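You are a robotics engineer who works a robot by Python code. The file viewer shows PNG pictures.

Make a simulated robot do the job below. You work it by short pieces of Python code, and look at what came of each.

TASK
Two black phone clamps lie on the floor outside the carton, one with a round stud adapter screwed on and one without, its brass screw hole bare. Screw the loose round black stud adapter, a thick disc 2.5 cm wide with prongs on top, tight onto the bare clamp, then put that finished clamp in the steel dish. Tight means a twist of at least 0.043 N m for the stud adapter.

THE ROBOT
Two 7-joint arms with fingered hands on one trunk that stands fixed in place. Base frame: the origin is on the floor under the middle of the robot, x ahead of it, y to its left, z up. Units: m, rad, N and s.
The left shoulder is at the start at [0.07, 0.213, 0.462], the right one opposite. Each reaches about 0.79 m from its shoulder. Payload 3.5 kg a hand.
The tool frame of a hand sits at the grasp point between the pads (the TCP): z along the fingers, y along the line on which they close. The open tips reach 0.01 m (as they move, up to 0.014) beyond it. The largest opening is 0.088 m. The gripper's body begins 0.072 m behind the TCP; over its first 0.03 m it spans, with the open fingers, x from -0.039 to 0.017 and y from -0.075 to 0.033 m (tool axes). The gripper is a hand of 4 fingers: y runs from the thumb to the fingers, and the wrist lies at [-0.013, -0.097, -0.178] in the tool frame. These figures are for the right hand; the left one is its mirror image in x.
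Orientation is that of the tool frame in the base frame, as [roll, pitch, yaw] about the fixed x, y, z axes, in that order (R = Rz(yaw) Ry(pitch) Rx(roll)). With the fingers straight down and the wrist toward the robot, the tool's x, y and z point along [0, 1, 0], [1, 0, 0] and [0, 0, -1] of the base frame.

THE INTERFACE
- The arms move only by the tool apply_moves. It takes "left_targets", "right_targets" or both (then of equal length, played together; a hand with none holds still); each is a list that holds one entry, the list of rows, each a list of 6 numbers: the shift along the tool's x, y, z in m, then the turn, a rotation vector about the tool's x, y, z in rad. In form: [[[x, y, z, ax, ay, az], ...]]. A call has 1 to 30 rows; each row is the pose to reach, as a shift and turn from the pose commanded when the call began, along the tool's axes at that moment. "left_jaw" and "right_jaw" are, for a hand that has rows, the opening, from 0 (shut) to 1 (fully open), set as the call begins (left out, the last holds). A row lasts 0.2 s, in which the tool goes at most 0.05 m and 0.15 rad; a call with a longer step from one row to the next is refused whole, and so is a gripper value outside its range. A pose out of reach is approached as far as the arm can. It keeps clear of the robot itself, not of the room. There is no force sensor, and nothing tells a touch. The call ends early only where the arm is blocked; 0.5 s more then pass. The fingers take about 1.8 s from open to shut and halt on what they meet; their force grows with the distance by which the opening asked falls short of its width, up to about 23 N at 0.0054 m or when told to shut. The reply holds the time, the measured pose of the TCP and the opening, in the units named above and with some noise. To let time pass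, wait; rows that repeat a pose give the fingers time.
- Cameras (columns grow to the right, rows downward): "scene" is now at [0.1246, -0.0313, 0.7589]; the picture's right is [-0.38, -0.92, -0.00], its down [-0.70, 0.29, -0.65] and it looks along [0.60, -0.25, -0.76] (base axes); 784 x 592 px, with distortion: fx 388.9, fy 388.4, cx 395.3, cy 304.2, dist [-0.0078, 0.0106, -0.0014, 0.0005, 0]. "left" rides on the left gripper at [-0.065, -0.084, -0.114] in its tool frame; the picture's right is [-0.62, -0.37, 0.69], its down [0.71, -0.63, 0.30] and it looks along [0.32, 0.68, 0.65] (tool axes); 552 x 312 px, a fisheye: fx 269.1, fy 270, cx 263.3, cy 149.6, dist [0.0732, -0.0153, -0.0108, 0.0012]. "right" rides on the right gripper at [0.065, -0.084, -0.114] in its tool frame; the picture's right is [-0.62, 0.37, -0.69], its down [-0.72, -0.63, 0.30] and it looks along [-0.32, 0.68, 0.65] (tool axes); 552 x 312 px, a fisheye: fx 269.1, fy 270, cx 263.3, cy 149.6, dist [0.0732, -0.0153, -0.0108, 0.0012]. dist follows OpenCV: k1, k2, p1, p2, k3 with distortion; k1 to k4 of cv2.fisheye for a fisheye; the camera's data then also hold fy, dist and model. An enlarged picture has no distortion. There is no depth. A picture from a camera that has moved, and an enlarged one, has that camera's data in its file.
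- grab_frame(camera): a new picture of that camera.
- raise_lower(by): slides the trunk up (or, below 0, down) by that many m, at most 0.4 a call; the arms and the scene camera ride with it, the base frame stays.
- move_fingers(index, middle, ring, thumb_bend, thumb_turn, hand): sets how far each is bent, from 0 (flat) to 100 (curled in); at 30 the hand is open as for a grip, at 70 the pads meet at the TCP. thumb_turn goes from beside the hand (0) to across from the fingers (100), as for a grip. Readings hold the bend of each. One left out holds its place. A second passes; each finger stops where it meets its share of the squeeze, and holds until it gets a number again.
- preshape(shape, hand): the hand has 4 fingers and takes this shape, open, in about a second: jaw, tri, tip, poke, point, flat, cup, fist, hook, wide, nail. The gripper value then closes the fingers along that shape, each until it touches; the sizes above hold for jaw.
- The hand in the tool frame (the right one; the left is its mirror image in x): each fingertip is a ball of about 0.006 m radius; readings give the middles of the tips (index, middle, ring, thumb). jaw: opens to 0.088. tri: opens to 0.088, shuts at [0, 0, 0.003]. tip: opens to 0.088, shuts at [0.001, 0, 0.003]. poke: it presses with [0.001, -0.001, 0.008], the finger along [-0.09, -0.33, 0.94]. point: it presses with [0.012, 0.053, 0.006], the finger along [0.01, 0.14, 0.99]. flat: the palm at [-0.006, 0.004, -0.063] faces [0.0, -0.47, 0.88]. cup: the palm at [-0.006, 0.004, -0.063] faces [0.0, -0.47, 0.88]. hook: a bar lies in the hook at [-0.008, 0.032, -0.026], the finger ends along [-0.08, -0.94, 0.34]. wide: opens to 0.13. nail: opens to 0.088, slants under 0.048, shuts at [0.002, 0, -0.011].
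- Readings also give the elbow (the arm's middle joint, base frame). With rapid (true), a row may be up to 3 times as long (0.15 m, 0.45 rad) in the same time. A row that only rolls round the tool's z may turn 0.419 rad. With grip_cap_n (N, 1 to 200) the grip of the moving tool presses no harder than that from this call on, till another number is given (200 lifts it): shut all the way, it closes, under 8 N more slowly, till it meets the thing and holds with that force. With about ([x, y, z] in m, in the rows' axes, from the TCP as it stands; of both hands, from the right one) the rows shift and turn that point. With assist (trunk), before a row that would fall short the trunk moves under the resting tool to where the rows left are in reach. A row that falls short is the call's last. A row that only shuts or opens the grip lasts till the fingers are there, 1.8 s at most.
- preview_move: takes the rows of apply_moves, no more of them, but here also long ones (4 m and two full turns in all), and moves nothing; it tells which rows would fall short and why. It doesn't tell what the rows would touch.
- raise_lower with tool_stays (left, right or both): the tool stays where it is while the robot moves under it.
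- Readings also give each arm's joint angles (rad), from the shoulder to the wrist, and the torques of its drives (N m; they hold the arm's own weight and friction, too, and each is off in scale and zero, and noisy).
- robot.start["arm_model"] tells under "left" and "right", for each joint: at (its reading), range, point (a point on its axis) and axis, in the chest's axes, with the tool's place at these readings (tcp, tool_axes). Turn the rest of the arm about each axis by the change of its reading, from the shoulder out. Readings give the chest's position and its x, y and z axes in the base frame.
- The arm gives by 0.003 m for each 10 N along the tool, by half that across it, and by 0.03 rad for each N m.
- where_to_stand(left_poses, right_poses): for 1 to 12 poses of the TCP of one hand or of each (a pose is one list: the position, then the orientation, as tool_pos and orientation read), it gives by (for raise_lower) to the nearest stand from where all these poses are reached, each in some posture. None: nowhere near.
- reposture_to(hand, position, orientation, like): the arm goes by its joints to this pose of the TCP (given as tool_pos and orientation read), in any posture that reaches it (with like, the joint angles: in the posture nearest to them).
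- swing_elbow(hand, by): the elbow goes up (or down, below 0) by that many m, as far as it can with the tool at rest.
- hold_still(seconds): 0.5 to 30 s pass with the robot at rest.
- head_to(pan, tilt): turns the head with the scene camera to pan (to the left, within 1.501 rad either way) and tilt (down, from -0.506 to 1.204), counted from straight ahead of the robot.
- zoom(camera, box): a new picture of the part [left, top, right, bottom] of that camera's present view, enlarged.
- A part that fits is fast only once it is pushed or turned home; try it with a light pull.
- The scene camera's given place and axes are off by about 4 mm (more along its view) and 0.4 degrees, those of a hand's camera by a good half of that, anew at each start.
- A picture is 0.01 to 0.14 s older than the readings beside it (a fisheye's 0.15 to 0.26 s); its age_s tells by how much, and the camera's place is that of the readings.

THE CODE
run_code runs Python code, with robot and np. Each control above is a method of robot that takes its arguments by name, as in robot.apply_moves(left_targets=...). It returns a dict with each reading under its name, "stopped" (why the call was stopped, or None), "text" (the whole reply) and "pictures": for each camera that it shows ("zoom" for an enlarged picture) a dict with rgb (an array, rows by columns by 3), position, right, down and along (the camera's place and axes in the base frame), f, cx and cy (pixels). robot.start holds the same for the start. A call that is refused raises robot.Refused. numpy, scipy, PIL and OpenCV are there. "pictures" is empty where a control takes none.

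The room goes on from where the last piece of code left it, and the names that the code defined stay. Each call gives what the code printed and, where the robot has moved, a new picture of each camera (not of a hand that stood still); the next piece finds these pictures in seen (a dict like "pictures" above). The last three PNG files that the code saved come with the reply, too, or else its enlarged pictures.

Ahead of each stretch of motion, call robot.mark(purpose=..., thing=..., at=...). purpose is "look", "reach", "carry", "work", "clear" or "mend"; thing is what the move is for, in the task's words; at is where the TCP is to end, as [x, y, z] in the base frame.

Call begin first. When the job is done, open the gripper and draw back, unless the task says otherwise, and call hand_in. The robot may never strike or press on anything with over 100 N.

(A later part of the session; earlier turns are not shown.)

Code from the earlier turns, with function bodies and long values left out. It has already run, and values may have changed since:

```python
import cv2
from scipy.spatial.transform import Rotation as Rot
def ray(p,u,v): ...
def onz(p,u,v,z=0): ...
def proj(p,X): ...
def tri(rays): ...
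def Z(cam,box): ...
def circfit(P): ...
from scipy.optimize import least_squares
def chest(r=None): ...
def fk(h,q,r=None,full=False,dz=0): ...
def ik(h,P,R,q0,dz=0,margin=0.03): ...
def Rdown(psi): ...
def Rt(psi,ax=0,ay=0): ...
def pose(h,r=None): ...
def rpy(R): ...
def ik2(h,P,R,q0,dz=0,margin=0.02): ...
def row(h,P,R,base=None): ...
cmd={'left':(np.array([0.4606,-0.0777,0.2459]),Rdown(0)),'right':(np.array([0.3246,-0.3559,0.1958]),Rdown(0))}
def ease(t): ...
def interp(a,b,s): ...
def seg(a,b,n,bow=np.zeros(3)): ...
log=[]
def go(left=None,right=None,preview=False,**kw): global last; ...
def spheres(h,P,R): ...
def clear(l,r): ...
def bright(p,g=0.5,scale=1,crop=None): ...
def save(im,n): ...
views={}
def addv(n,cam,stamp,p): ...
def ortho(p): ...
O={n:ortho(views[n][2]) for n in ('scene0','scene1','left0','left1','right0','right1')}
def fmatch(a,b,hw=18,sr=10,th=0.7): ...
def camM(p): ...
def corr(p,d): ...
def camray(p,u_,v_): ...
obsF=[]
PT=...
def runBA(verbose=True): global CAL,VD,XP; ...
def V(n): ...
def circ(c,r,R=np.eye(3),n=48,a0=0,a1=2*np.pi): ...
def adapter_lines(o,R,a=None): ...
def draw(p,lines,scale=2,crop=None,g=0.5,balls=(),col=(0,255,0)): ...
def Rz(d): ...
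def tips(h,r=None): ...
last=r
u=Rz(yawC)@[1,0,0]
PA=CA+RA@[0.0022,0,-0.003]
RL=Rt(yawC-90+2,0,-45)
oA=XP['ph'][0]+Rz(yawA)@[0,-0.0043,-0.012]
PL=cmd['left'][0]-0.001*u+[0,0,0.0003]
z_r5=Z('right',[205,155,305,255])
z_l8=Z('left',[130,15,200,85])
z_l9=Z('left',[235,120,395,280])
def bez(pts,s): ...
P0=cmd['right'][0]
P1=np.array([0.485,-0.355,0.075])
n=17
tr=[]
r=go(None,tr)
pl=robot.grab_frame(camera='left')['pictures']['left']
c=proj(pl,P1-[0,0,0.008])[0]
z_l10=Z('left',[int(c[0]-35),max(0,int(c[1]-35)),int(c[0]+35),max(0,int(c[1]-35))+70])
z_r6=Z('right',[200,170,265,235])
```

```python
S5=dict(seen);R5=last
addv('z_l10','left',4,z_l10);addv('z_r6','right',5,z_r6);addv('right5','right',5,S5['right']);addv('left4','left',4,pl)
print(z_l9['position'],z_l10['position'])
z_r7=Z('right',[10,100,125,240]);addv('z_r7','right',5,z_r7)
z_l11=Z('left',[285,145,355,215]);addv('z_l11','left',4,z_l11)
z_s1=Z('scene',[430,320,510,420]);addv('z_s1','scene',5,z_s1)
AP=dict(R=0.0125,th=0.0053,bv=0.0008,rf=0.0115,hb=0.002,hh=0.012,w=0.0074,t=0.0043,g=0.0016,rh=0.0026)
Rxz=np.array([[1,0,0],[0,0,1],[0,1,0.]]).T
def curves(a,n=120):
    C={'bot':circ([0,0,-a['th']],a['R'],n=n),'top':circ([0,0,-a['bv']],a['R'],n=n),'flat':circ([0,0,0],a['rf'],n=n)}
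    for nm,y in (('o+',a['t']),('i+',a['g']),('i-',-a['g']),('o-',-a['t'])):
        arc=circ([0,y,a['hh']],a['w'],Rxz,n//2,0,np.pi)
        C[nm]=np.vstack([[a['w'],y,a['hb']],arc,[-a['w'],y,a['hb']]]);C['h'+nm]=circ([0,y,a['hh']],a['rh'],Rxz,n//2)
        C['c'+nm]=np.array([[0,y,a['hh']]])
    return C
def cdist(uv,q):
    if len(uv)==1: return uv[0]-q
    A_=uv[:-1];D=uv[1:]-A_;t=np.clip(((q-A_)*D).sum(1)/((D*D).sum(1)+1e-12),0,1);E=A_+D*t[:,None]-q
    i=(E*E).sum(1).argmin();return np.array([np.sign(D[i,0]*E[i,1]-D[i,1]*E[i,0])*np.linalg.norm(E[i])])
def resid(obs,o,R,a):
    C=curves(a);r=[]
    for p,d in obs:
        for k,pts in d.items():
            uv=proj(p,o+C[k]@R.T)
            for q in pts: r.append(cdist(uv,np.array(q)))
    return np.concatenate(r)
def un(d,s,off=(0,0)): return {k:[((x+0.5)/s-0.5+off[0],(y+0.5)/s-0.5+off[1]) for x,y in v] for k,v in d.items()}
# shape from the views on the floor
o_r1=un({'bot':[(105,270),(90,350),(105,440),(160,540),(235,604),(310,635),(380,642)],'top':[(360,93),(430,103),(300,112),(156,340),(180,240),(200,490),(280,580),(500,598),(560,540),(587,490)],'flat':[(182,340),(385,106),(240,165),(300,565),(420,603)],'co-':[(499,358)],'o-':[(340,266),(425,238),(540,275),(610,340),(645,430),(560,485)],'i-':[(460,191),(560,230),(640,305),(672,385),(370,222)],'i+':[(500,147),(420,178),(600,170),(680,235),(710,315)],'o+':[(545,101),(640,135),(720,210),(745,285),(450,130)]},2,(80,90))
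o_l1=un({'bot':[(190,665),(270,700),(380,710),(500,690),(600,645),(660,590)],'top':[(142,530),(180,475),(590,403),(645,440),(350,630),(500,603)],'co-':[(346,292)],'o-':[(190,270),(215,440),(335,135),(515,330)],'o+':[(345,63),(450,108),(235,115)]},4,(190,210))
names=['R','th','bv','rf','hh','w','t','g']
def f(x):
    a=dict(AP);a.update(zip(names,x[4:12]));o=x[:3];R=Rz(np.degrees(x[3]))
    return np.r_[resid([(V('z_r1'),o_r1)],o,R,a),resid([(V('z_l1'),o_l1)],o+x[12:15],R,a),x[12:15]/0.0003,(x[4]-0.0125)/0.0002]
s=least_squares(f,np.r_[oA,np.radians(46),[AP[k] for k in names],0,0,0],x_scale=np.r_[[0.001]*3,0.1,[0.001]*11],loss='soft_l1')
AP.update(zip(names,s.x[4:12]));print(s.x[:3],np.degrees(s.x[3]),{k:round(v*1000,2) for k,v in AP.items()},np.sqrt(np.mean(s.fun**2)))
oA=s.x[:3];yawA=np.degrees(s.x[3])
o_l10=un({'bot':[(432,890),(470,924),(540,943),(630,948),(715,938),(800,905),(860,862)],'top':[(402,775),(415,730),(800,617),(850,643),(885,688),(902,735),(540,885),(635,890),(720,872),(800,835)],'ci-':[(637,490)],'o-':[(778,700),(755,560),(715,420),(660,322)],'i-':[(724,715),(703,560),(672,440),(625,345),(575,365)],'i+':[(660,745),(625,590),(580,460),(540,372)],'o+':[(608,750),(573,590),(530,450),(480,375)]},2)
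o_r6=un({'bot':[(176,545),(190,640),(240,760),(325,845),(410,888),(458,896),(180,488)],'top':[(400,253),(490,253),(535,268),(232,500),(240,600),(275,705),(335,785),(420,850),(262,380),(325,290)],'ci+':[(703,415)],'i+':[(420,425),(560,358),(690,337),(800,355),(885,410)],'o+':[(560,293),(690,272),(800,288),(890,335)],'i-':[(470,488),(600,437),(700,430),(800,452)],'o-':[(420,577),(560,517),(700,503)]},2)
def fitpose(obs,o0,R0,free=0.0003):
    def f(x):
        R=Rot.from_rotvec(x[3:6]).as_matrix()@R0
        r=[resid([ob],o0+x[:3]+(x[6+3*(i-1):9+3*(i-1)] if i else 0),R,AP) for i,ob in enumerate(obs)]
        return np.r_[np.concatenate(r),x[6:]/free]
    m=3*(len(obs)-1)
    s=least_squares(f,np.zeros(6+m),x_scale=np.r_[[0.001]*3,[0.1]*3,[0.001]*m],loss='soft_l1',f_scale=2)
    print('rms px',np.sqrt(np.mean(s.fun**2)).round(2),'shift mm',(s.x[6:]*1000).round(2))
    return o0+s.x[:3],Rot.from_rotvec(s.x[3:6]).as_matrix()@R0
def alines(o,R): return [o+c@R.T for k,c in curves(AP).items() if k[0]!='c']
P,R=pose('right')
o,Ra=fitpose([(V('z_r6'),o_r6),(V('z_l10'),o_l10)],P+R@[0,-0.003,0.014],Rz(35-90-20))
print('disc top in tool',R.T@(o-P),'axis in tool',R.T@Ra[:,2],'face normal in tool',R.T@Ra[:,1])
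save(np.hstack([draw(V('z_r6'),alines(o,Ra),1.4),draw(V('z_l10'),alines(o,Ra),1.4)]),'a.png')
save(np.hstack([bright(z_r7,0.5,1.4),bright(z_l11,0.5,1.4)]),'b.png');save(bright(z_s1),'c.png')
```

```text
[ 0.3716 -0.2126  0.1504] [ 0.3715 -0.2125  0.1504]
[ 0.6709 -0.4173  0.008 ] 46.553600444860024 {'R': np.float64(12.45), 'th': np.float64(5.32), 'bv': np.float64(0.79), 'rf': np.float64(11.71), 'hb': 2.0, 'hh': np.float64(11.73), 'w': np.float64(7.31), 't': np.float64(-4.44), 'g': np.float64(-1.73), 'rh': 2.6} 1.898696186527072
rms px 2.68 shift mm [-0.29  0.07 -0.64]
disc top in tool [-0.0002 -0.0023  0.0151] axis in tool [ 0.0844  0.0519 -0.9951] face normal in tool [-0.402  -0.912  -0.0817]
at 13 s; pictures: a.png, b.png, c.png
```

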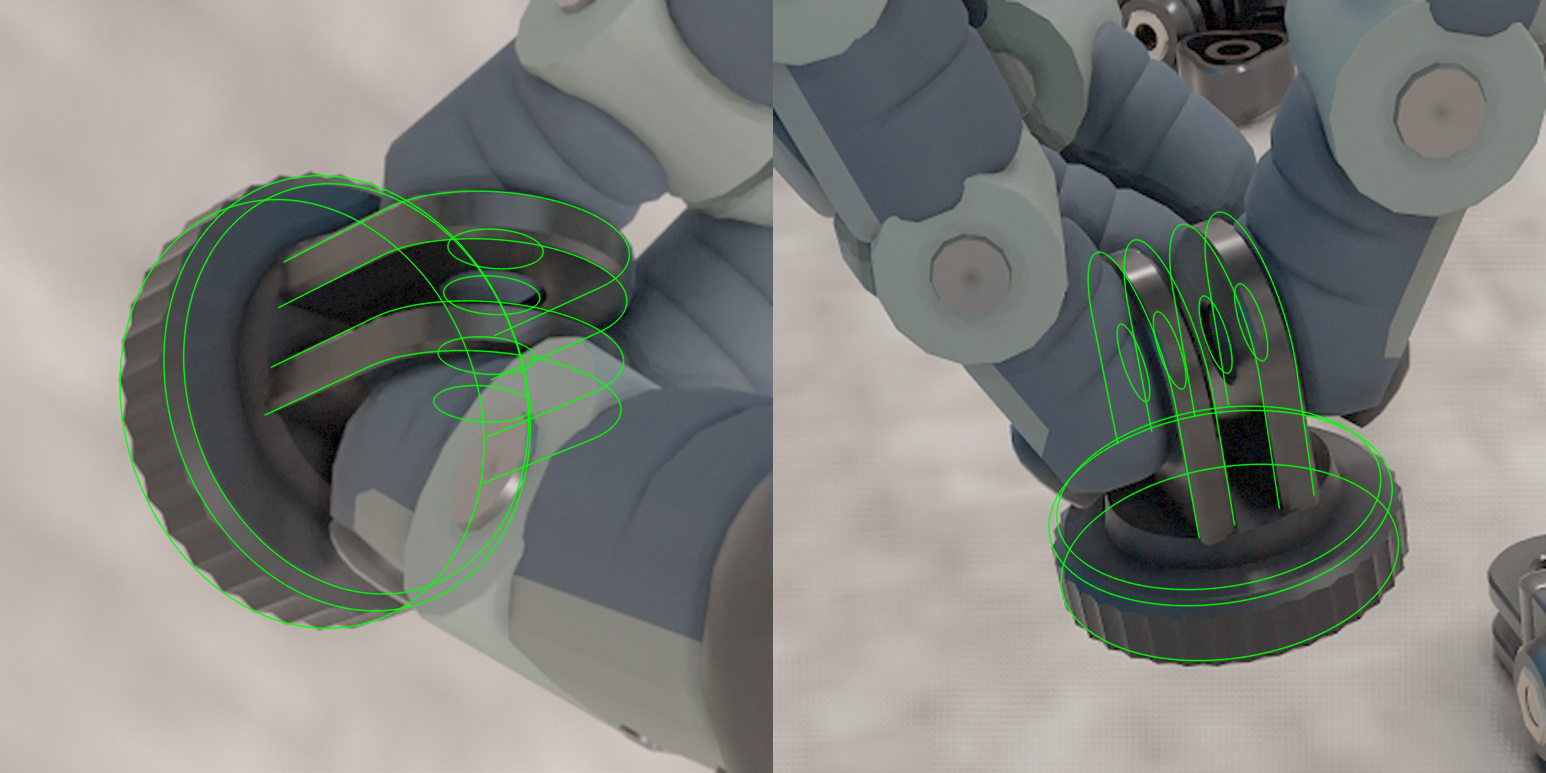

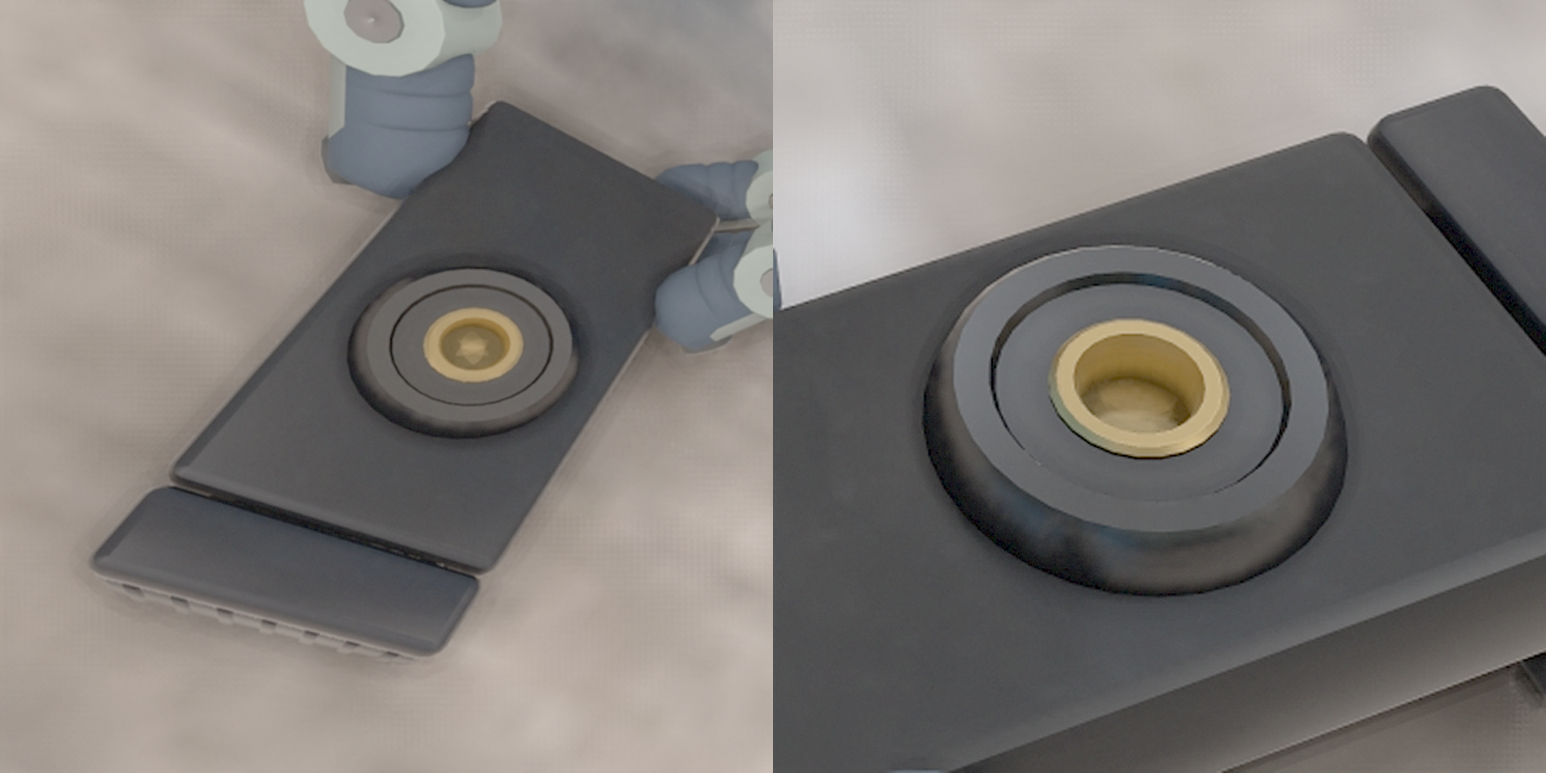

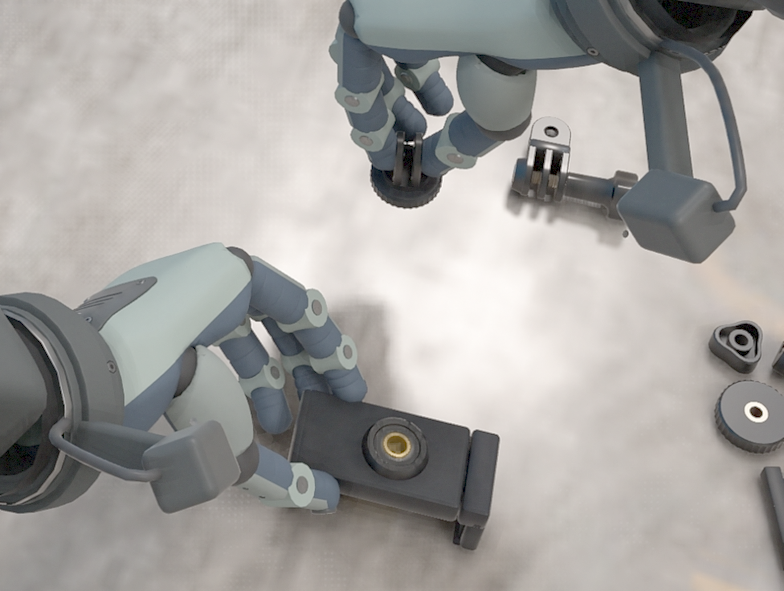

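```python
HAND=(R.T@(o-P),R.T@Ra)
o_h_r7=un({'o':[(367,345),(470,269),(572,345),(470,422),(400,290),(545,292),(395,397),(545,397)],'c':[(473,344)]},1.4)
o_h_l11=un({'o':[(954-773,365),(1130-773,246),(1328-773,400),(1155-773,531),(1010-773,275),(1270-773,290),(1270-773,505),(1010-773,480)],'c':[(1139.5-773,383)]},1.4)
PT['*h2']=[('z_r7',)+o_h_r7['c'][0],('z_l11',)+o_h_l11['c'][0],('z_s1',395.5,445.5)]
O['right5']=ortho(views['right5'][2]);O['left4']=ortho(views['left4'][2])
for a,b in [('scene0','right5'),('scene0','left4'),('left3','left4'),('right0','right5'),('left4','right5'),('left0','right5')]:
    m=fmatch(a,b);print(a,b,len(m))
    for a_,b_,pa,pb in m:
        ca=camM(views[a][2]).T@(pa-views[a][2]['position']);cb=camM(views[b][2]).T@(pb-views[b][2]['position'])
        obsF.append((a,b,ca/np.linalg.norm(ca),cb/np.linalg.norm(cb)))
PT['*h2']=PT['*h2'][:2]
PT['*ad']=[('z_r6',)+tuple(proj(V('z_r6'),o)[0]),('z_l10',)+tuple(proj(V('z_l10'),o+[-0.00029,0.00007,-0.00064])[0])]
runBA()
print('scene ray',tri([ray(V('z_s1'),395.5,445.5),ray(V('z_l11'),*o_h_l11['c'][0])]))
def fitboss(obs,c0):
    def f(x):
        R=Rot.from_rotvec([x[3],x[4],0]).as_matrix();r=[]
        for p,d in obs:
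            uv=proj(p,circ(x[:3],x[5],R,120));r+=[cdist(uv,np.array(q)) for q in d['o']]
        return np.concatenate(r)
    s=least_squares(f,np.r_[c0,0,0,0.01],x_scale=[0.001]*3+[0.1,0.1,0.001]);print(s.x[:3],np.degrees(s.x[3:5]),s.x[5],np.sqrt(np.mean(s.fun**2)));return s.x
bx=fitboss([(V('z_r7'),o_h_r7),(V('z_l11'),o_h_l11)],XP['*h2'][0])
o,Ra=fitpose([(V('z_r6'),o_r6),(V('z_l10'),o_l10)],o,Ra)
HAND=(R.T@(o-P),R.T@Ra);print(HAND)
# hole size
print(np.linalg.norm(onz(V('z_l11'),(1073-773)/1.4,375/1.4,XP['*h2'][0][2])-onz(V('z_l11'),(1205-773)/1.4,390/1.4,XP['*h2'][0][2])))
```

```text
scene0 right5 0
scene0 left4 40
left3 left4 43
right0 right5 8
left4 right5 1
left0 right5 29
rms 0.6041360697394222
scene [ 1.5941  1.3219 -3.2389 -1.4906 -1.2591 -0.438 ]
left [-1.6899 -1.168   2.8288 -2.5826  1.5447 -3.121 ]
right [ 1.5241  0.6781 -2.285  -0.855   3.531   1.4788]
('left', 0) [ 0.3  1.2 -0.1  0.1 -0.1  1.1]
('left', 1) [ 0.3 -0.4  0.2 -0.5  0.4 -0.1]
('left', 2) [ 0.2 -0.4  0.3  0.   1.3 -1.2]
('left', 3) [-0.7 -0.   0.   0.1 -1.9 -1.2]
('left', 4) [-0.4  0.1 -0.3 -0.5  0.4  0.3]
('right', 0) [ 0.1  0.2 -0.1  0.9  1.1 -0.8]
('right', 1) [-0.6  1.2  1.3 -2.  -0.5 -1.4]
('right', 2) [ 0.6 -0.3 -0.1  0.5  0.6  0.8]
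('right', 3) [-0.2  0.1 -0.2  0.2 -0.2  0.2]
('right', 4) [-0.  0. -0. -0.  0. -0.]
('right', 5) [ 0.2 -0.6 -0.2 -0.5  0.1  2.1]
('scene', 0) [ 0.   0.  -0.  -0.2 -0.2 -0.1]
hole [ 0.4025 -0.3098  0.0302] [0.21 0.48 0.19 0.17 0.05]
ph [ 0.6685 -0.4145  0.0199] [0.33 1.15 0.22 0.36 0.11 0.31 0.03]
pb1 [ 0.6736 -0.4095  0.01  ] [0.66 0.31 0.3  0.43 0.33]
pb2 [ 0.6631 -0.4199  0.0101] [0.56 0.21 0.64 0.16]
cfl [ 0.433  -0.2951  0.0284] [0.36 0.66 0.3 ]
cnl [ 0.4105 -0.2761  0.0269] [0.32 0.68 0.35]
cfr [ 0.399  -0.3371  0.0268] [0.04 0.21 0.18]
cnr [ 0.3768 -0.3183  0.0261] [0.4  0.51 0.17]
*h2 [ 0.4023 -0.3093  0.0305] [0. 0.]
*ad [ 0.4837 -0.3544  0.0601] [0.43 0.43]
scene ray (array([ 0.4021, -0.309 ,  0.0308]), [np.float64(0.00013344408631735052), np.float64(0.00013344408631737852)])
[ 0.4024 -0.3094  0.0306] [-0.1952  0.8877] 0.009973710258285431 1.093101587611813
rms px 2.69 shift mm [-0.26 -0.02 -0.98]
(array([ 0.0004, -0.0015,  0.0144]), array([[ 0.9123, -0.4011,  0.0829],
       [-0.4059, -0.9124,  0.0529],
       [ 0.0544, -0.0819, -0.9952]]))
0.007009041649573711
at 13 s; pictures: none, as the robot has not moved
```

```python
H=np.array([0.4023,-0.3093,0.0305])
def handpose(o,psi,HD=None):
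    HD=HD or HAND
    xa=HD[1][:,0]; off=np.degrees(np.arctan2(xa[0],xa[1]))
    Rtool=Rz(psi+off)@HD[1].T
    return np.array(o)-Rtool@HD[0],Rtool
print([(psi,clear(cmd['left'],handpose(H+[0,0,0.006],psi))) for psi in range(-10,211,20)])
n=22;P0,R0=cmd['right'];o0=P0+R0@HAND[0];o1=H+[0,0,0.008+0.010]
tr=[]
def trap(t,a=0.22):
    t=np.clip(t,0,1);v=1/(1-a)
    if t<a: return v*t*t/(2*a)
    if t>1-a: return 1-v*(1-t)**2/(2*a)
    return v*(t-a/2)
n=24
tilt0=Rot.from_matrix(handpose(o0,35)[1].T@R0).as_rotvec()
for i in range(1,n+1):
    s=trap(i/n);psi=35+(185-35)*s
    oo=bez([o0,o0+[-0.05,0.005,0.003],o1+[0.0,-0.01,0.02],o1],ease(i/n))
    Rr=handpose(oo,psi)[1]@Rot.from_rotvec(tilt0*(1-s)).as_matrix()
    tr.append((oo-Rr@HAND[0],Rr))
print([clear(cmd['left'],t)[0] for t in tr])
r=go(None,tr[1::2]+[handpose(H+[0,0,0.006],p) for p in range(185,0,-20)],preview=True)
```

```text
[(-10, (np.float64(0.009), (np.int64(13), np.int64(13)))), (10, (np.float64(0.014), (np.int64(0), np.int64(0)))), (30, (np.float64(0.014), (np.int64(3), np.int64(2)))), (50, (np.float64(0.005), (np.int64(3), np.int64(2)))), (70, (np.float64(0.004), (np.int64(3), np.int64(2)))), (90, (np.float64(0.011), (np.int64(3), np.int64(2)))), (110, (np.float64(0.01), (np.int64(7), np.int64(2)))), (130, (np.float64(0.004), (np.int64(7), np.int64(2)))), (150, (np.float64(0.007), (np.int64(7), np.int64(2)))), (170, (np.float64(0.014), (np.int64(0), np.int64(1)))), (190, (np.float64(0.013), (np.int64(0), np.int64(1)))), (210, (np.float64(0.014), (np.int64(0), np.int64(1))))]
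[np.float64(0.054), np.float64(0.052), np.float64(0.049), np.float64(0.045), np.float64(0.039), np.float64(0.034), np.float64(0.029), np.float64(0.026), np.float64(0.025), np.float64(0.02), np.float64(0.017), np.float64(0.017), np.float64(0.02), np.float64(0.025), np.float64(0.027), np.float64(0.024), np.float64(0.022), np.float64(0.021), np.float64(0.022), np.float64(0.023), np.float64(0.021), np.float64(0.02), np.float64(0.02), np.float64(0.02)]
every row is in reach
right fingertips at the last pose, as now bent (base frame): [[0.407, -0.304, 0.048], [0.408, -0.318, 0.048], [0.405, -0.333, 0.048], [0.394, -0.312, 0.049]]
at 13 s; pictures: scene
```

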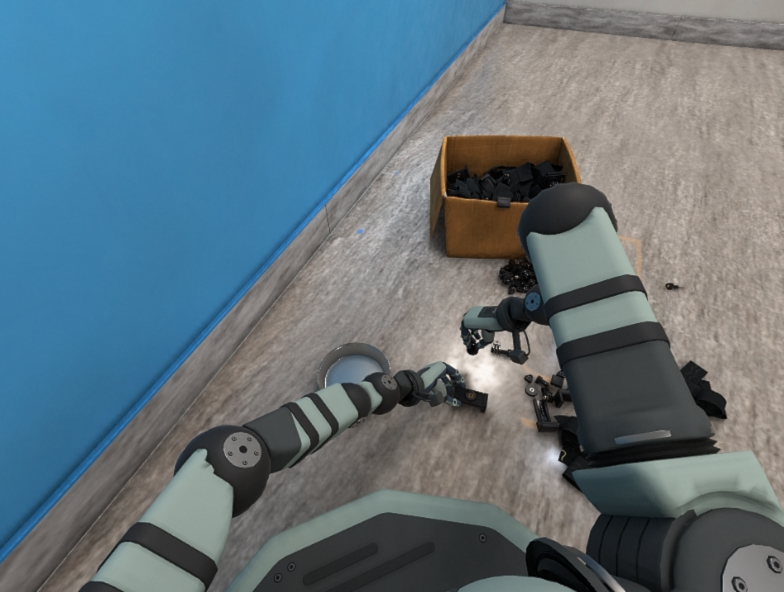

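```python
robot.mark(purpose='carry',thing='stud adapter',at=list(map(float,tr[-1][0])))
r=go(None,tr)
print(r['right_fingertips'],r['right_joint angles'])
ZL=[285,130,365,210];ZR=[170,165,265,260]
z_l12=Z('left',ZL);z_r8=Z('right',ZR)
save(robot.grab_frame(camera='left')['pictures']['left']['rgb'],'a.png');save(bright(z_l12,0.5,2),'b.png');save(bright(z_r8,0.5,2),'c.png')
```

```text
right pos [ 0.4004 -0.3063  0.0638] err mm [-1.   1.4  0.9] rot err deg [-0.    0.03 -0.23] open 0.003 bend [70.0, 72.0, 72.0, 66.0, 100.0]
stopped None clock 17.8 chest [0.0025, -0.0009, 0.4347]
[[0.0046, 0.0045, 0.0034], [-0.0086, 0.0017, 0.0008], [-0.0233, -0.0005, 0.0013], [-0.0003, -0.009, 0.0012]] [1.611, -0.222, -0.867, 1.244, -1.216, -0.902, -2.545]
at 18 s; pictures: scene, right, a.png, b.png, c.png
```

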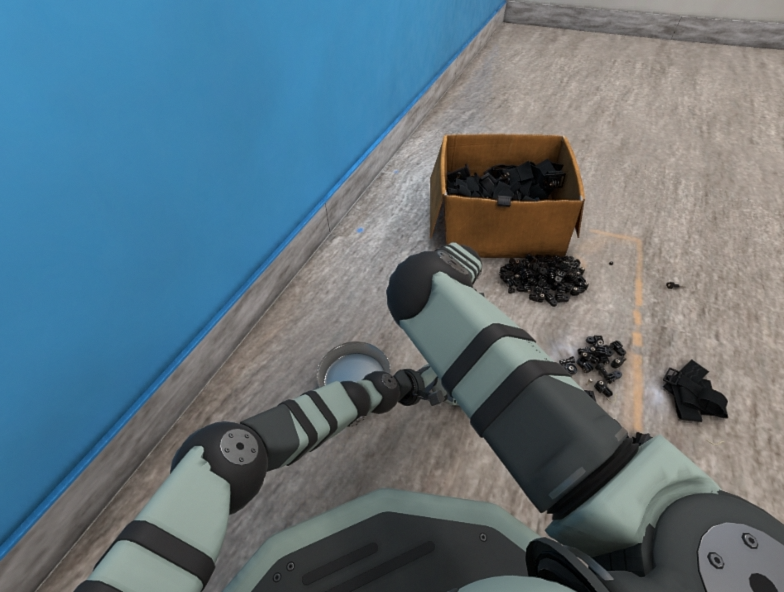

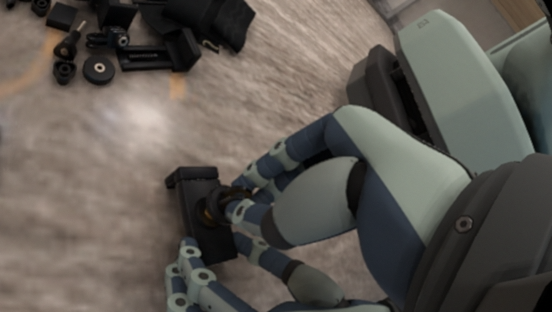

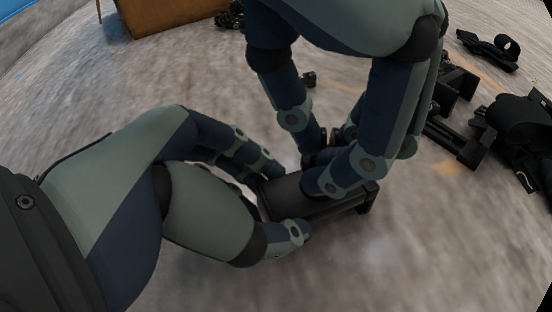

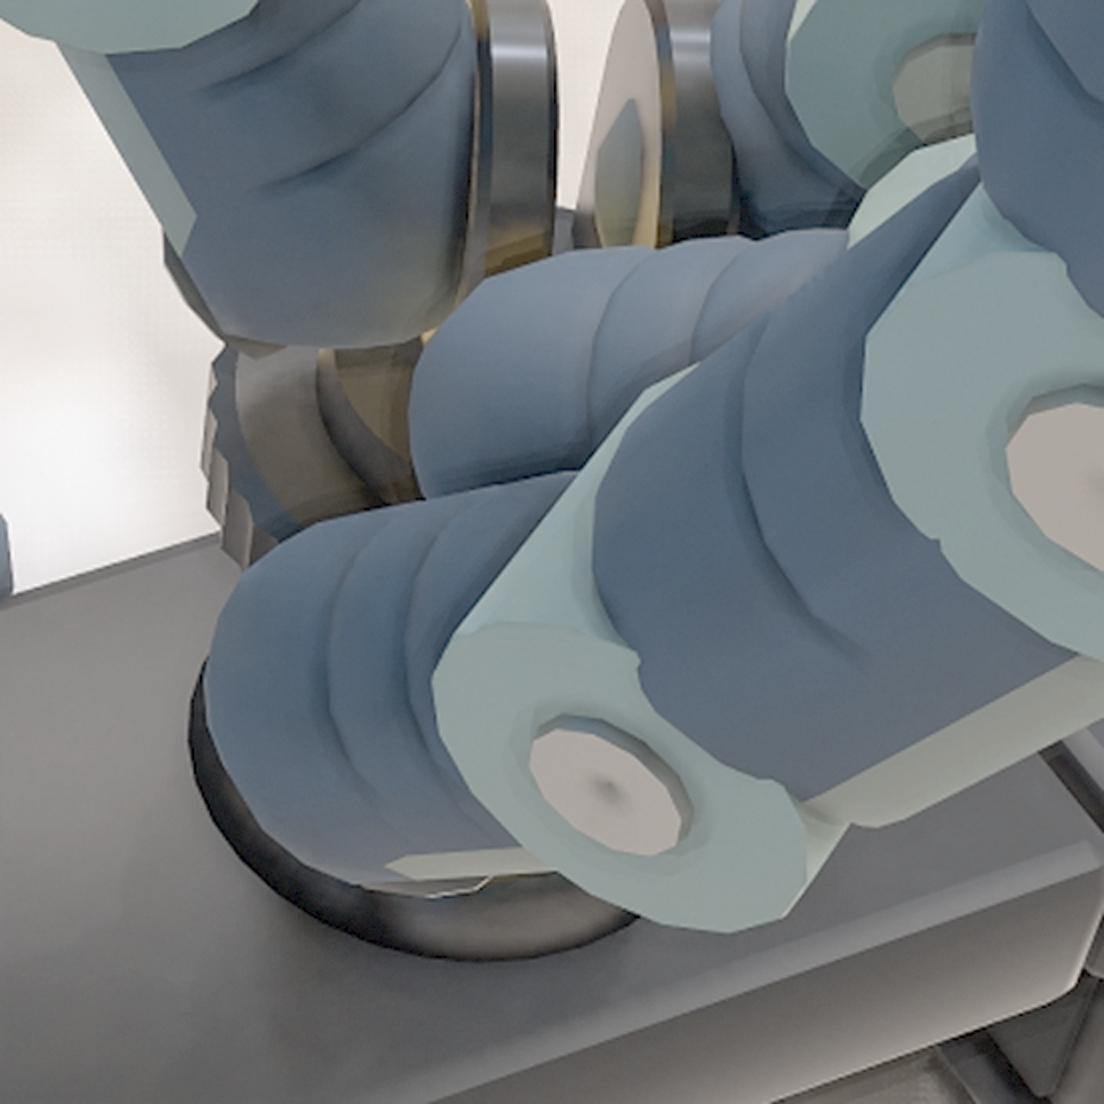

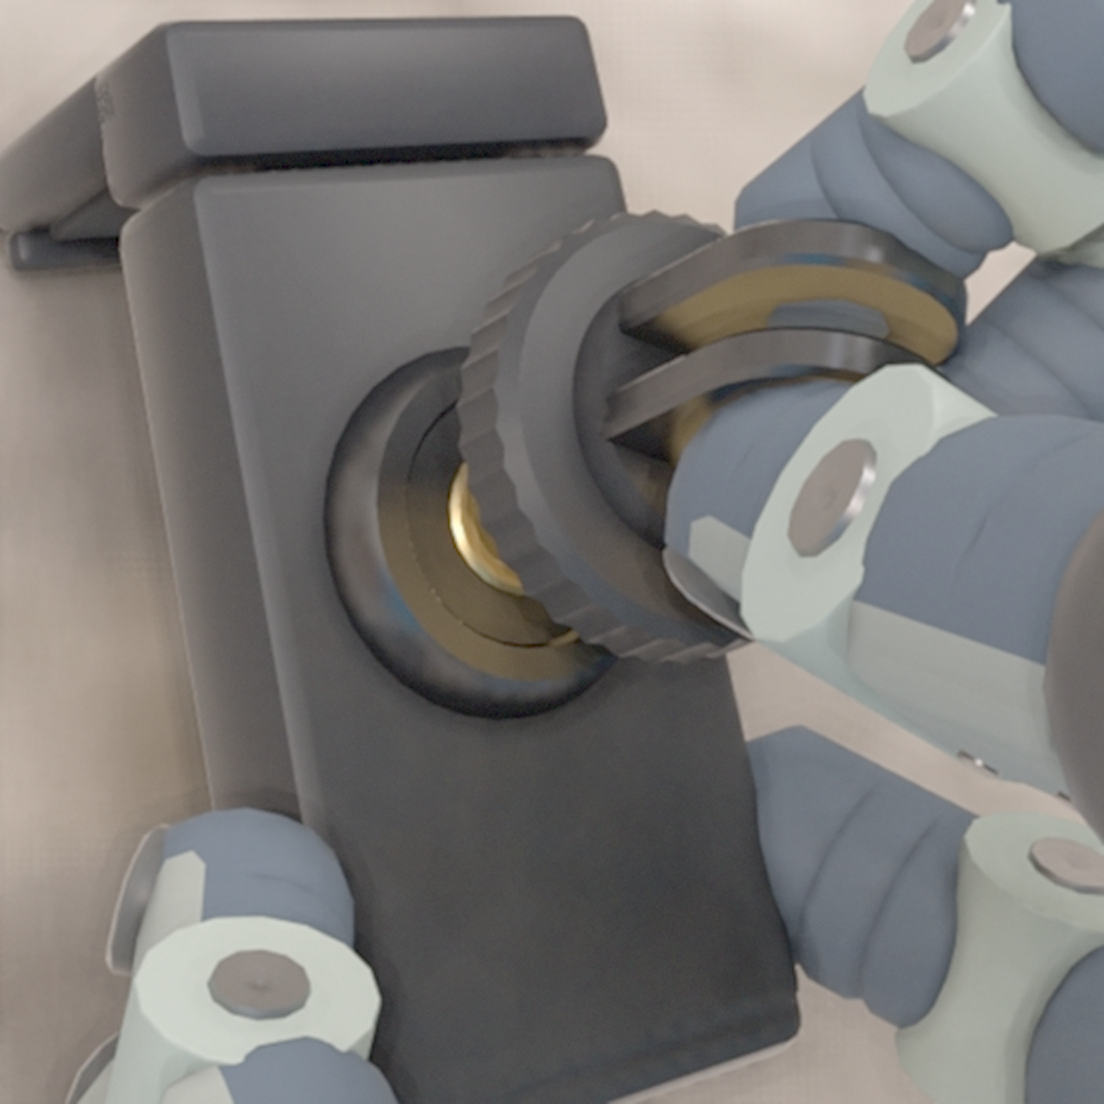

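```python
def VC(cam,p,vd=0): return corr(p,CAL[cam]+vd)
# boss shape
bb_l=un({'b':[(923-773,410),(1160-773,595),(1347-773,450),(1290-773,553),(1010-773,548)]},1.4);bb_r=un({'b':[(348,355),(470,437),(579,360),(390,415),(545,417)]},1.4)
def f(x):
    return np.concatenate([cdist(proj(p,circ(bx[:3]+[0,0,x[0]],x[1],n=120)),np.array(q)) for p,d in ((V('z_l11'),bb_l),(V('z_r7'),bb_r)) for q in d['b']])
s=least_squares(f,[-0.003,0.0115],x_scale=0.001);BZ,BR=s.x;print(s.x,s.fun)
H=bx[:3].copy()
def bcurves(c): return {'o':circ(c,0.00997,n=120),'b':circ(np.array(c)+[0,0,BZ],BR,n=120),'br':circ(c,0.0047,n=60)}
def register(p,d,c=None):
    # shift the camera across its line of sight so that the boss falls on its known place
    c=H if c is None else c
    los=c-p['position'];los/=np.linalg.norm(los);e1=np.cross(los,[0,0,1.]);e1/=np.linalg.norm(e1);e2=np.cross(los,e1)
    C=bcurves(c)
    def mk(x): q=dict(p);q['position']=p['position']+x[0]*e1+x[1]*e2;return q
    def f(x): return np.concatenate([cdist(proj(mk(x),C[k]),np.array(q)) for k in d for q in d[k]])
    s=least_squares(f,[0,0],x_scale=0.001,loss='soft_l1');print('camera shift mm',((mk(s.x)['position']-p['position'])*1000).round(2),'rms',np.sqrt(np.mean(s.fun**2)).round(2));return mk(s.x)
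pr=register(VC('right',z_r8),un({'o':[(378,500),(395,420),(440,372),(400,600),(470,668),(530,680)],'b':[(324,520),(360,405),(440,350),(370,655),(500,717),(580,690)]},2))
pl_=register(VC('left',z_l12,VD[('left',4)]),un({'b':[(189,730),(230,850),(330,925),(480,960),(600,935)]},2))
o_r8=un({'bot':[(457,410),(462,368),(463,470),(497,555),(545,610),(620,655),(660,661)],'top':[(620,213),(655,211),(690,217),(720,229),(497,380),(495,425),(515,505),(550,565),(605,615),(515,315),(560,250)],'ci+':[(830,322)],'i+':[(640,322),(740,278),(830,265),(910,285),(955,325)],'o+':[(720,245),(820,220),(890,235),(950,275)],'i-':[(650,372),(740,335),(820,328),(900,343)],'o-':[(640,425),(730,380),(810,366)]},2)
o_l12=un({'top':[(212,380),(225,347),(215,450),(250,520)],'bot':[(200,465),(222,545),(208,510)],'o-':[(478,60),(475,200),(465,290)],'i-':[(556,60),(556,200)],'i+':[(665,60),(665,230),(590,170),(625,10)],'o+':[(735,230),(712,20)],'hi+':[(633,98),(597,175),(643,150)]},2)
P,R=pose('right')
o,Ra=fitpose([(pr,o_r8),(pl_,o_l12)],P+R@HAND[0],R@HAND[1],free=0.0001)
print('disc top - hole',(o-H)*1000,'axis',Ra[:,2],'stud tip - hole',(o-0.008*Ra[:,2]-H)*1000)
print('in tool',R.T@(o-P),R.T@Ra)
save(np.hstack([draw(pr,alines(o,Ra)+list(bcurves(H).values()),1.4),draw(pl_,alines(o,Ra)+list(bcurves(H).values()),1.4)]),'a.png')
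```

```text
[-0.0033  0.0114] [-0.1443 -1.4968 -0.1988  0.1594  0.8399  0.6182  0.7002 -0.6175  3.3593 -3.0999]
camera shift mm [-0.4  -1.65 -0.23] rms 0.93
camera shift mm [ 0.33 -0.59  0.55] rms 0.68
rms px 2.98 shift mm [-0.08  0.02  0.06]
disc top - hole [-0.9385 -0.4115 18.2204] axis [-0.0199 -0.0029  0.9998] stud tip - hole [-0.7794 -0.3882 10.222 ]
in tool [ 0.0023 -0.0015  0.0152] [[ 0.9312 -0.3546  0.084 ]
 [-0.3607 -0.9298  0.0734]
 [ 0.0521 -0.0987 -0.9938]]
at 18 s; pictures: a.png
```

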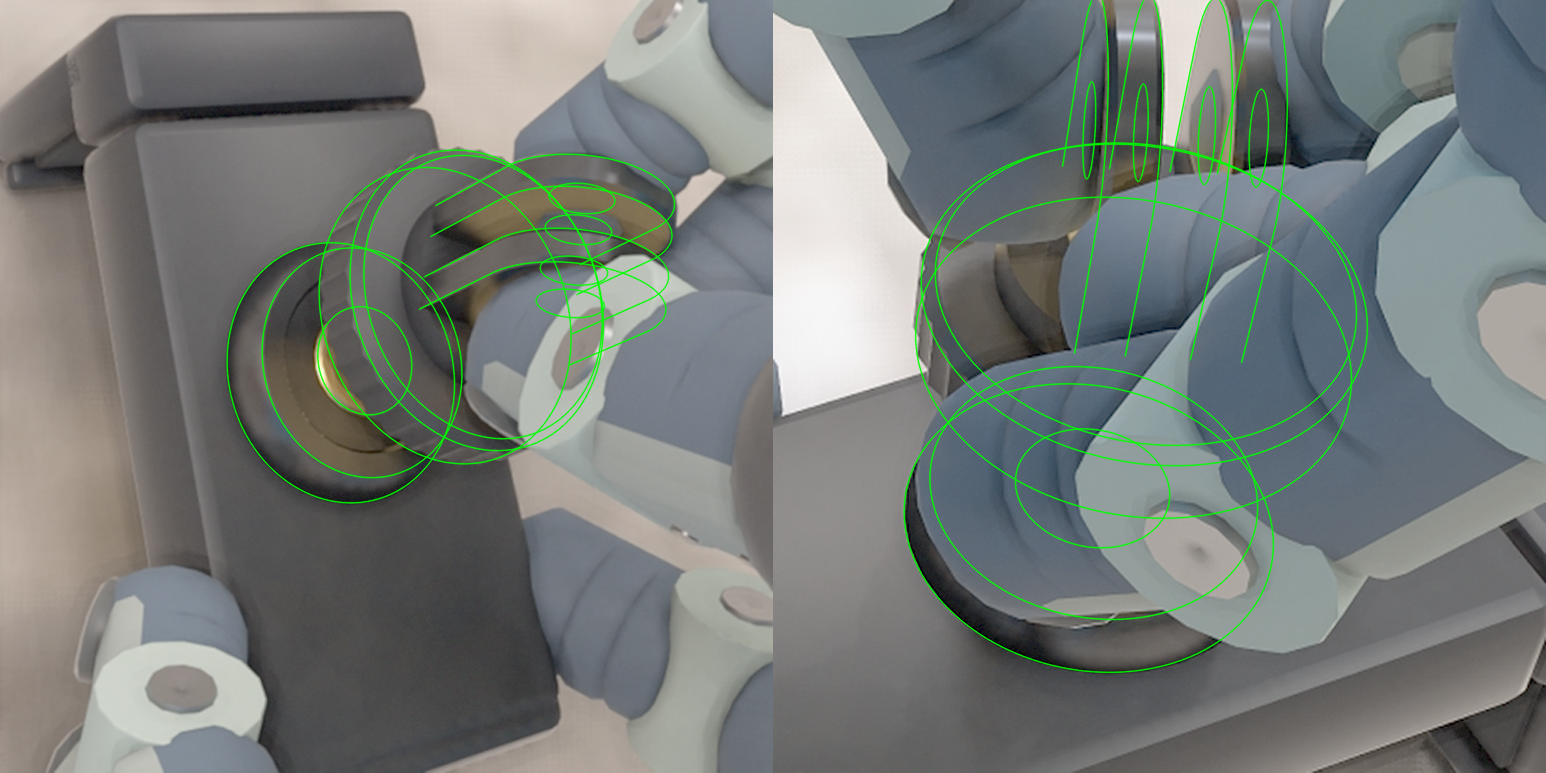

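```python
Pc,Rc=cmd['right'];HAND=(Rc.T@(o-Pc),Rc.T@Ra);print(HAND[0])
psi_now=185
mid=handpose(H+[0,0,0.008+0.004],185);end=handpose(H+[0,0,0.008-0.001],185)
print(np.degrees(Rot.from_matrix(end[1]@Rc.T).as_rotvec()))
psi_now=185-np.degrees(Rot.from_matrix(end[1]@Rc.T).as_rotvec())[2];print(psi_now)
mid=handpose(H+[0,0,0.008+0.004],psi_now);end=handpose(H+[0,0,0.008-0.001],psi_now)
tr=[interp(cmd['right'],mid,0.35),interp(cmd['right'],mid,0.75),mid]+[interp(mid,end,s) for s in (0.35,0.65,0.87,1)]
robot.mark(purpose='carry',thing='stud adapter',at=list(map(float,end[0])))
r=go(None,tr)
print(r['right_fingertips'],r['right_joint torques'],log[-2]['right_joint torques'])
ZL=[285,140,365,220];ZR=[180,165,265,250]
z_l13=Z('left',ZL);z_r9=Z('right',ZR)
save(bright(z_l13,0.5,2),'b.png');save(bright(z_r9,0.5,2),'c.png')
```

```text
[ 0.0009 -0.0006  0.0142]
[-0.1667  1.1396 -0.026 ]
185.02596756337667
right pos [ 0.4032 -0.3053  0.0539] err mm [0.6 2.  2.3] rot err deg [-0.26  0.34 -0.29] open 0.0021 bend [70.0, 72.0, 72.0, 66.0, 100.0]
stopped None clock 19.6 chest [0.0023, -0.0008, 0.4348]
[[0.0066, 0.0049, 0.0031], [-0.0092, -0.0002, 0.001], [-0.0223, -0.0014, 0.0016], [-0.0001, -0.0083, 0.0]] [9.99, -0.75, -3.59, -1.87, 0.1, 0.22, -0.04] [10.97, -0.56, -4.11, -1.71, -0.34, -0.29, 0.07]
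at 20 s; pictures: scene, right, b.png, c.png
```

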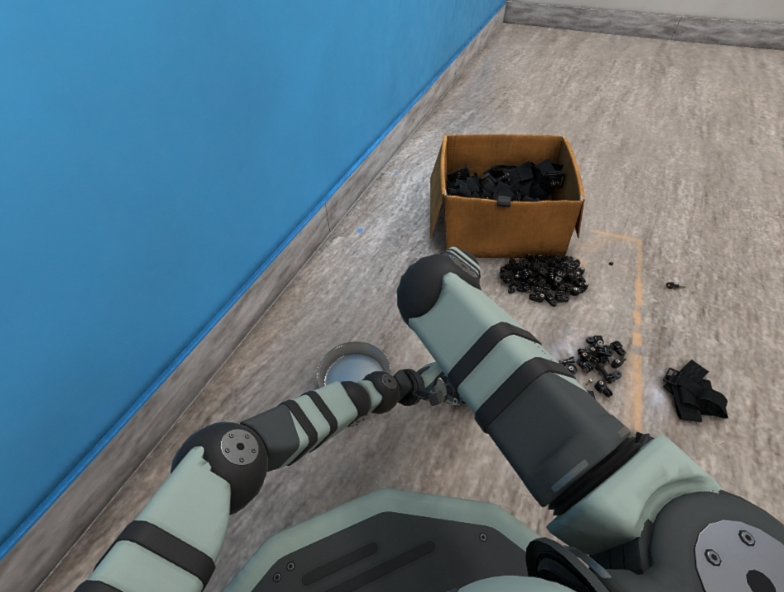

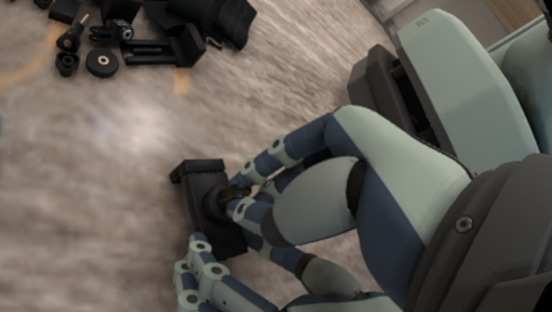

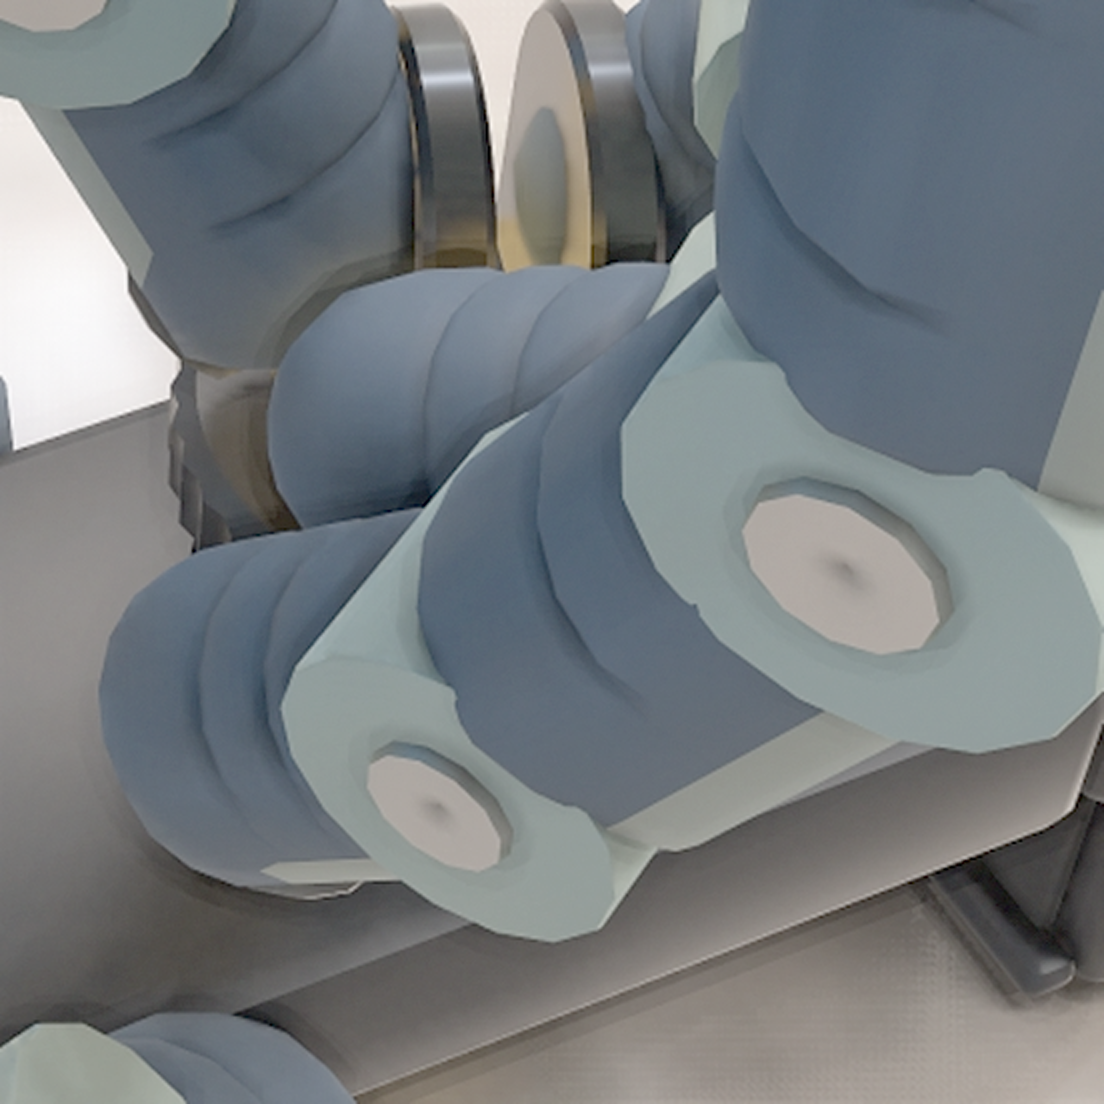

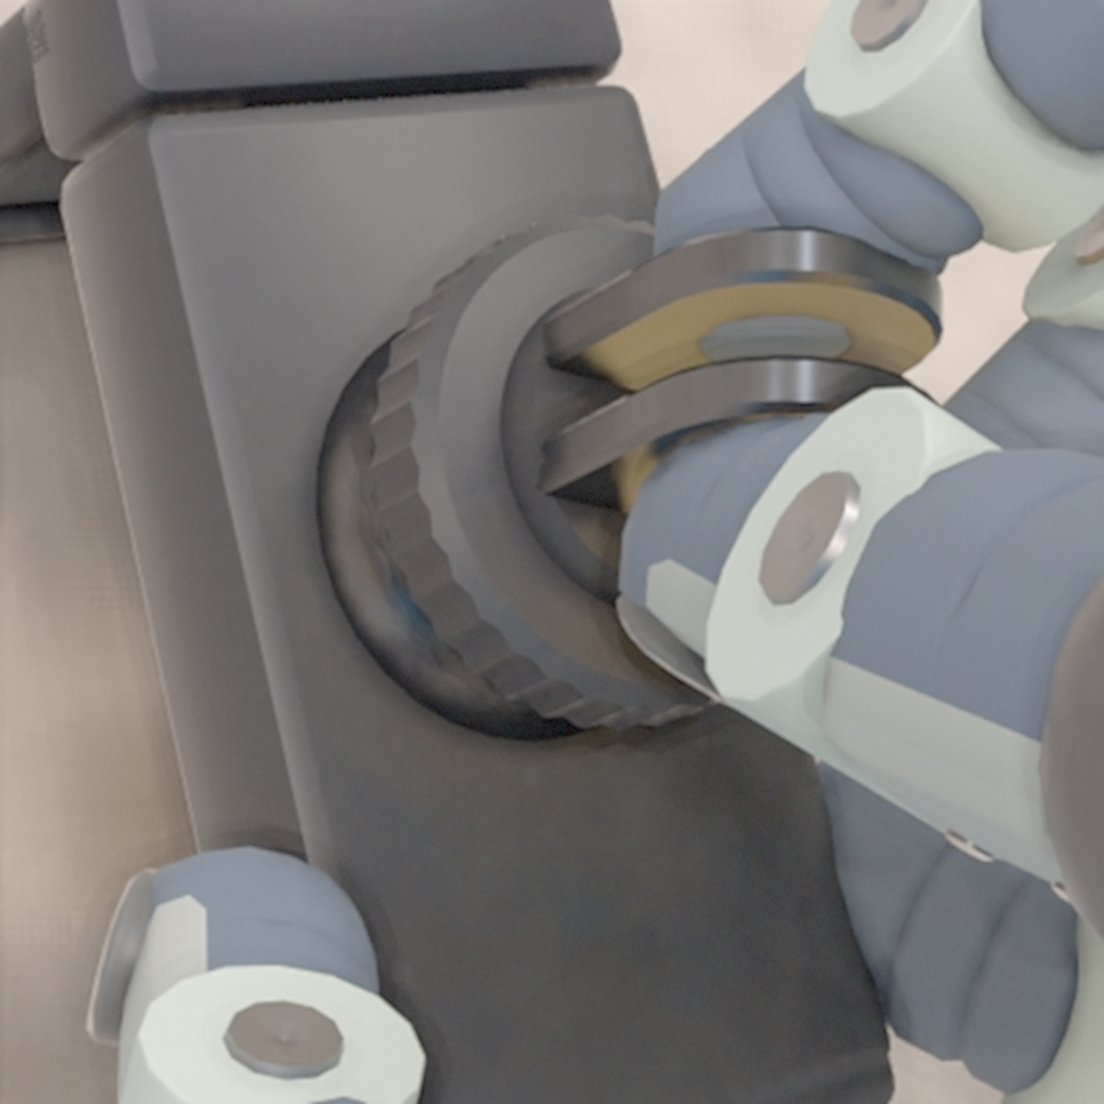

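```python
LSH=pl_['position']-VC('left',z_l12,VD[('left',4)])['position'];LREF=pl_
def VL(p):
    q=dict(p)
    for k in ('position','right','down','along'): q[k]=LREF[k]
    return q
pr=register(VC('right',z_r9),un({'b':[(317,490),(335,405),(385,340),(345,615),(420,705),(530,739),(575,732)]},2))
pl_=VL(z_l13)
o_r9=un({'bot':[(368,455),(372,500),(385,550),(430,630),(490,690),(545,717),(590,728),(378,390)],'top':[(570,220),(605,214),(640,222),(413,410),(418,480),(435,535),(478,615),(520,657),(565,683),(420,350)],'ci+':[(775,340)],'i+':[(570,355),(680,297),(780,282),(860,293),(925,335)],'o+':[(650,262),(780,229),(860,240),(925,275)],'i-':[(590,415),(690,370),(790,359),(870,370)],'o-':[(570,480),(680,422),(780,403)]},2)
o_l13=un({'top':[(172,385),(182,360),(182,450),(200,510)],'bot':[(168,470),(182,520),(192,548)],'o-':[(408,60),(420,160),(420,245)],'i-':[(470,40),(492,150),(497,250)],'i+':[(570,40),(593,150),(595,250),(500,190),(520,50)],'o+':[(645,110),(665,240)],'hi+':[(545,107),(515,180),(567,180)]},2)
Pc,Rc=cmd['right']
o,Ra=fitpose([(pr,o_r9),(pl_,o_l13)],Pc+Rc@HAND[0],Rc@HAND[1],free=0.0001)
print('disc top - hole',(o-H)*1000,'axis',Ra[:,2],'stud tip - hole',(o-0.008*Ra[:,2]-H)*1000)
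print('in tool',Rc.T@(o-Pc),Rc.T@Ra)
save(np.hstack([draw(pr,alines(o,Ra)+list(bcurves(H).values()),1.4),draw(pl_,alines(o,Ra)+list(bcurves(H).values()),1.4)]),'a.png')
# has the clamp moved in the left camera?
now=robot.grab_frame(camera='left')['pictures']['left']
a=cv2.cvtColor(views['left4'][2]['rgb'],cv2.COLOR_RGB2GRAY).astype(np.float32);b=cv2.cvtColor(now['rgb'],cv2.COLOR_RGB2GRAY).astype(np.float32)
def shift(a,b,box,sr=5):
    x0,y0,x1,y1=box;c=cv2.matchTemplate(b[y0-sr:y1+sr,x0-sr:x1+sr],a[y0:y1,x0:x1],cv2.TM_CCOEFF_NORMED);y,x=np.unravel_index(c.argmax(),c.shape)
    dx=0.5*(c[y,x-1]-c[y,x+1])/(c[y,x-1]-2*c[y,x]+c[y,x+1]);dy=0.5*(c[y-1,x]-c[y+1,x])/(c[y-1,x]-2*c[y,x]+c[y+1,x]);return np.round([x+dx-sr,y+dy-sr,c[y,x]],2)
print('clamp',shift(a,b,(340,195,385,225)),'floor',shift(a,b,(330,240,450,300)),'far',shift(a,b,(470,25,525,80)))
```

```text
camera shift mm [ 0.46  0.52 -0.16] rms 0.42
rms px 2.37 shift mm [-0.48 -0.14  0.25]
disc top - hole [ 0.659  -0.2598  9.9094] axis [ 0.0485 -0.0501  0.9976] stud tip - hole [0.271  0.1407 1.9288]
in tool [ 0.0015 -0.001   0.0113] [[ 0.8736 -0.4666  0.1379]
 [-0.4745 -0.8798  0.0289]
 [ 0.1078 -0.0907 -0.99  ]]
clamp [ 0.   -0.3   0.98] floor [ 0.4  -0.49  0.85] far [ 0.2  -0.14  0.99]
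at 20 s; pictures: a.png
```

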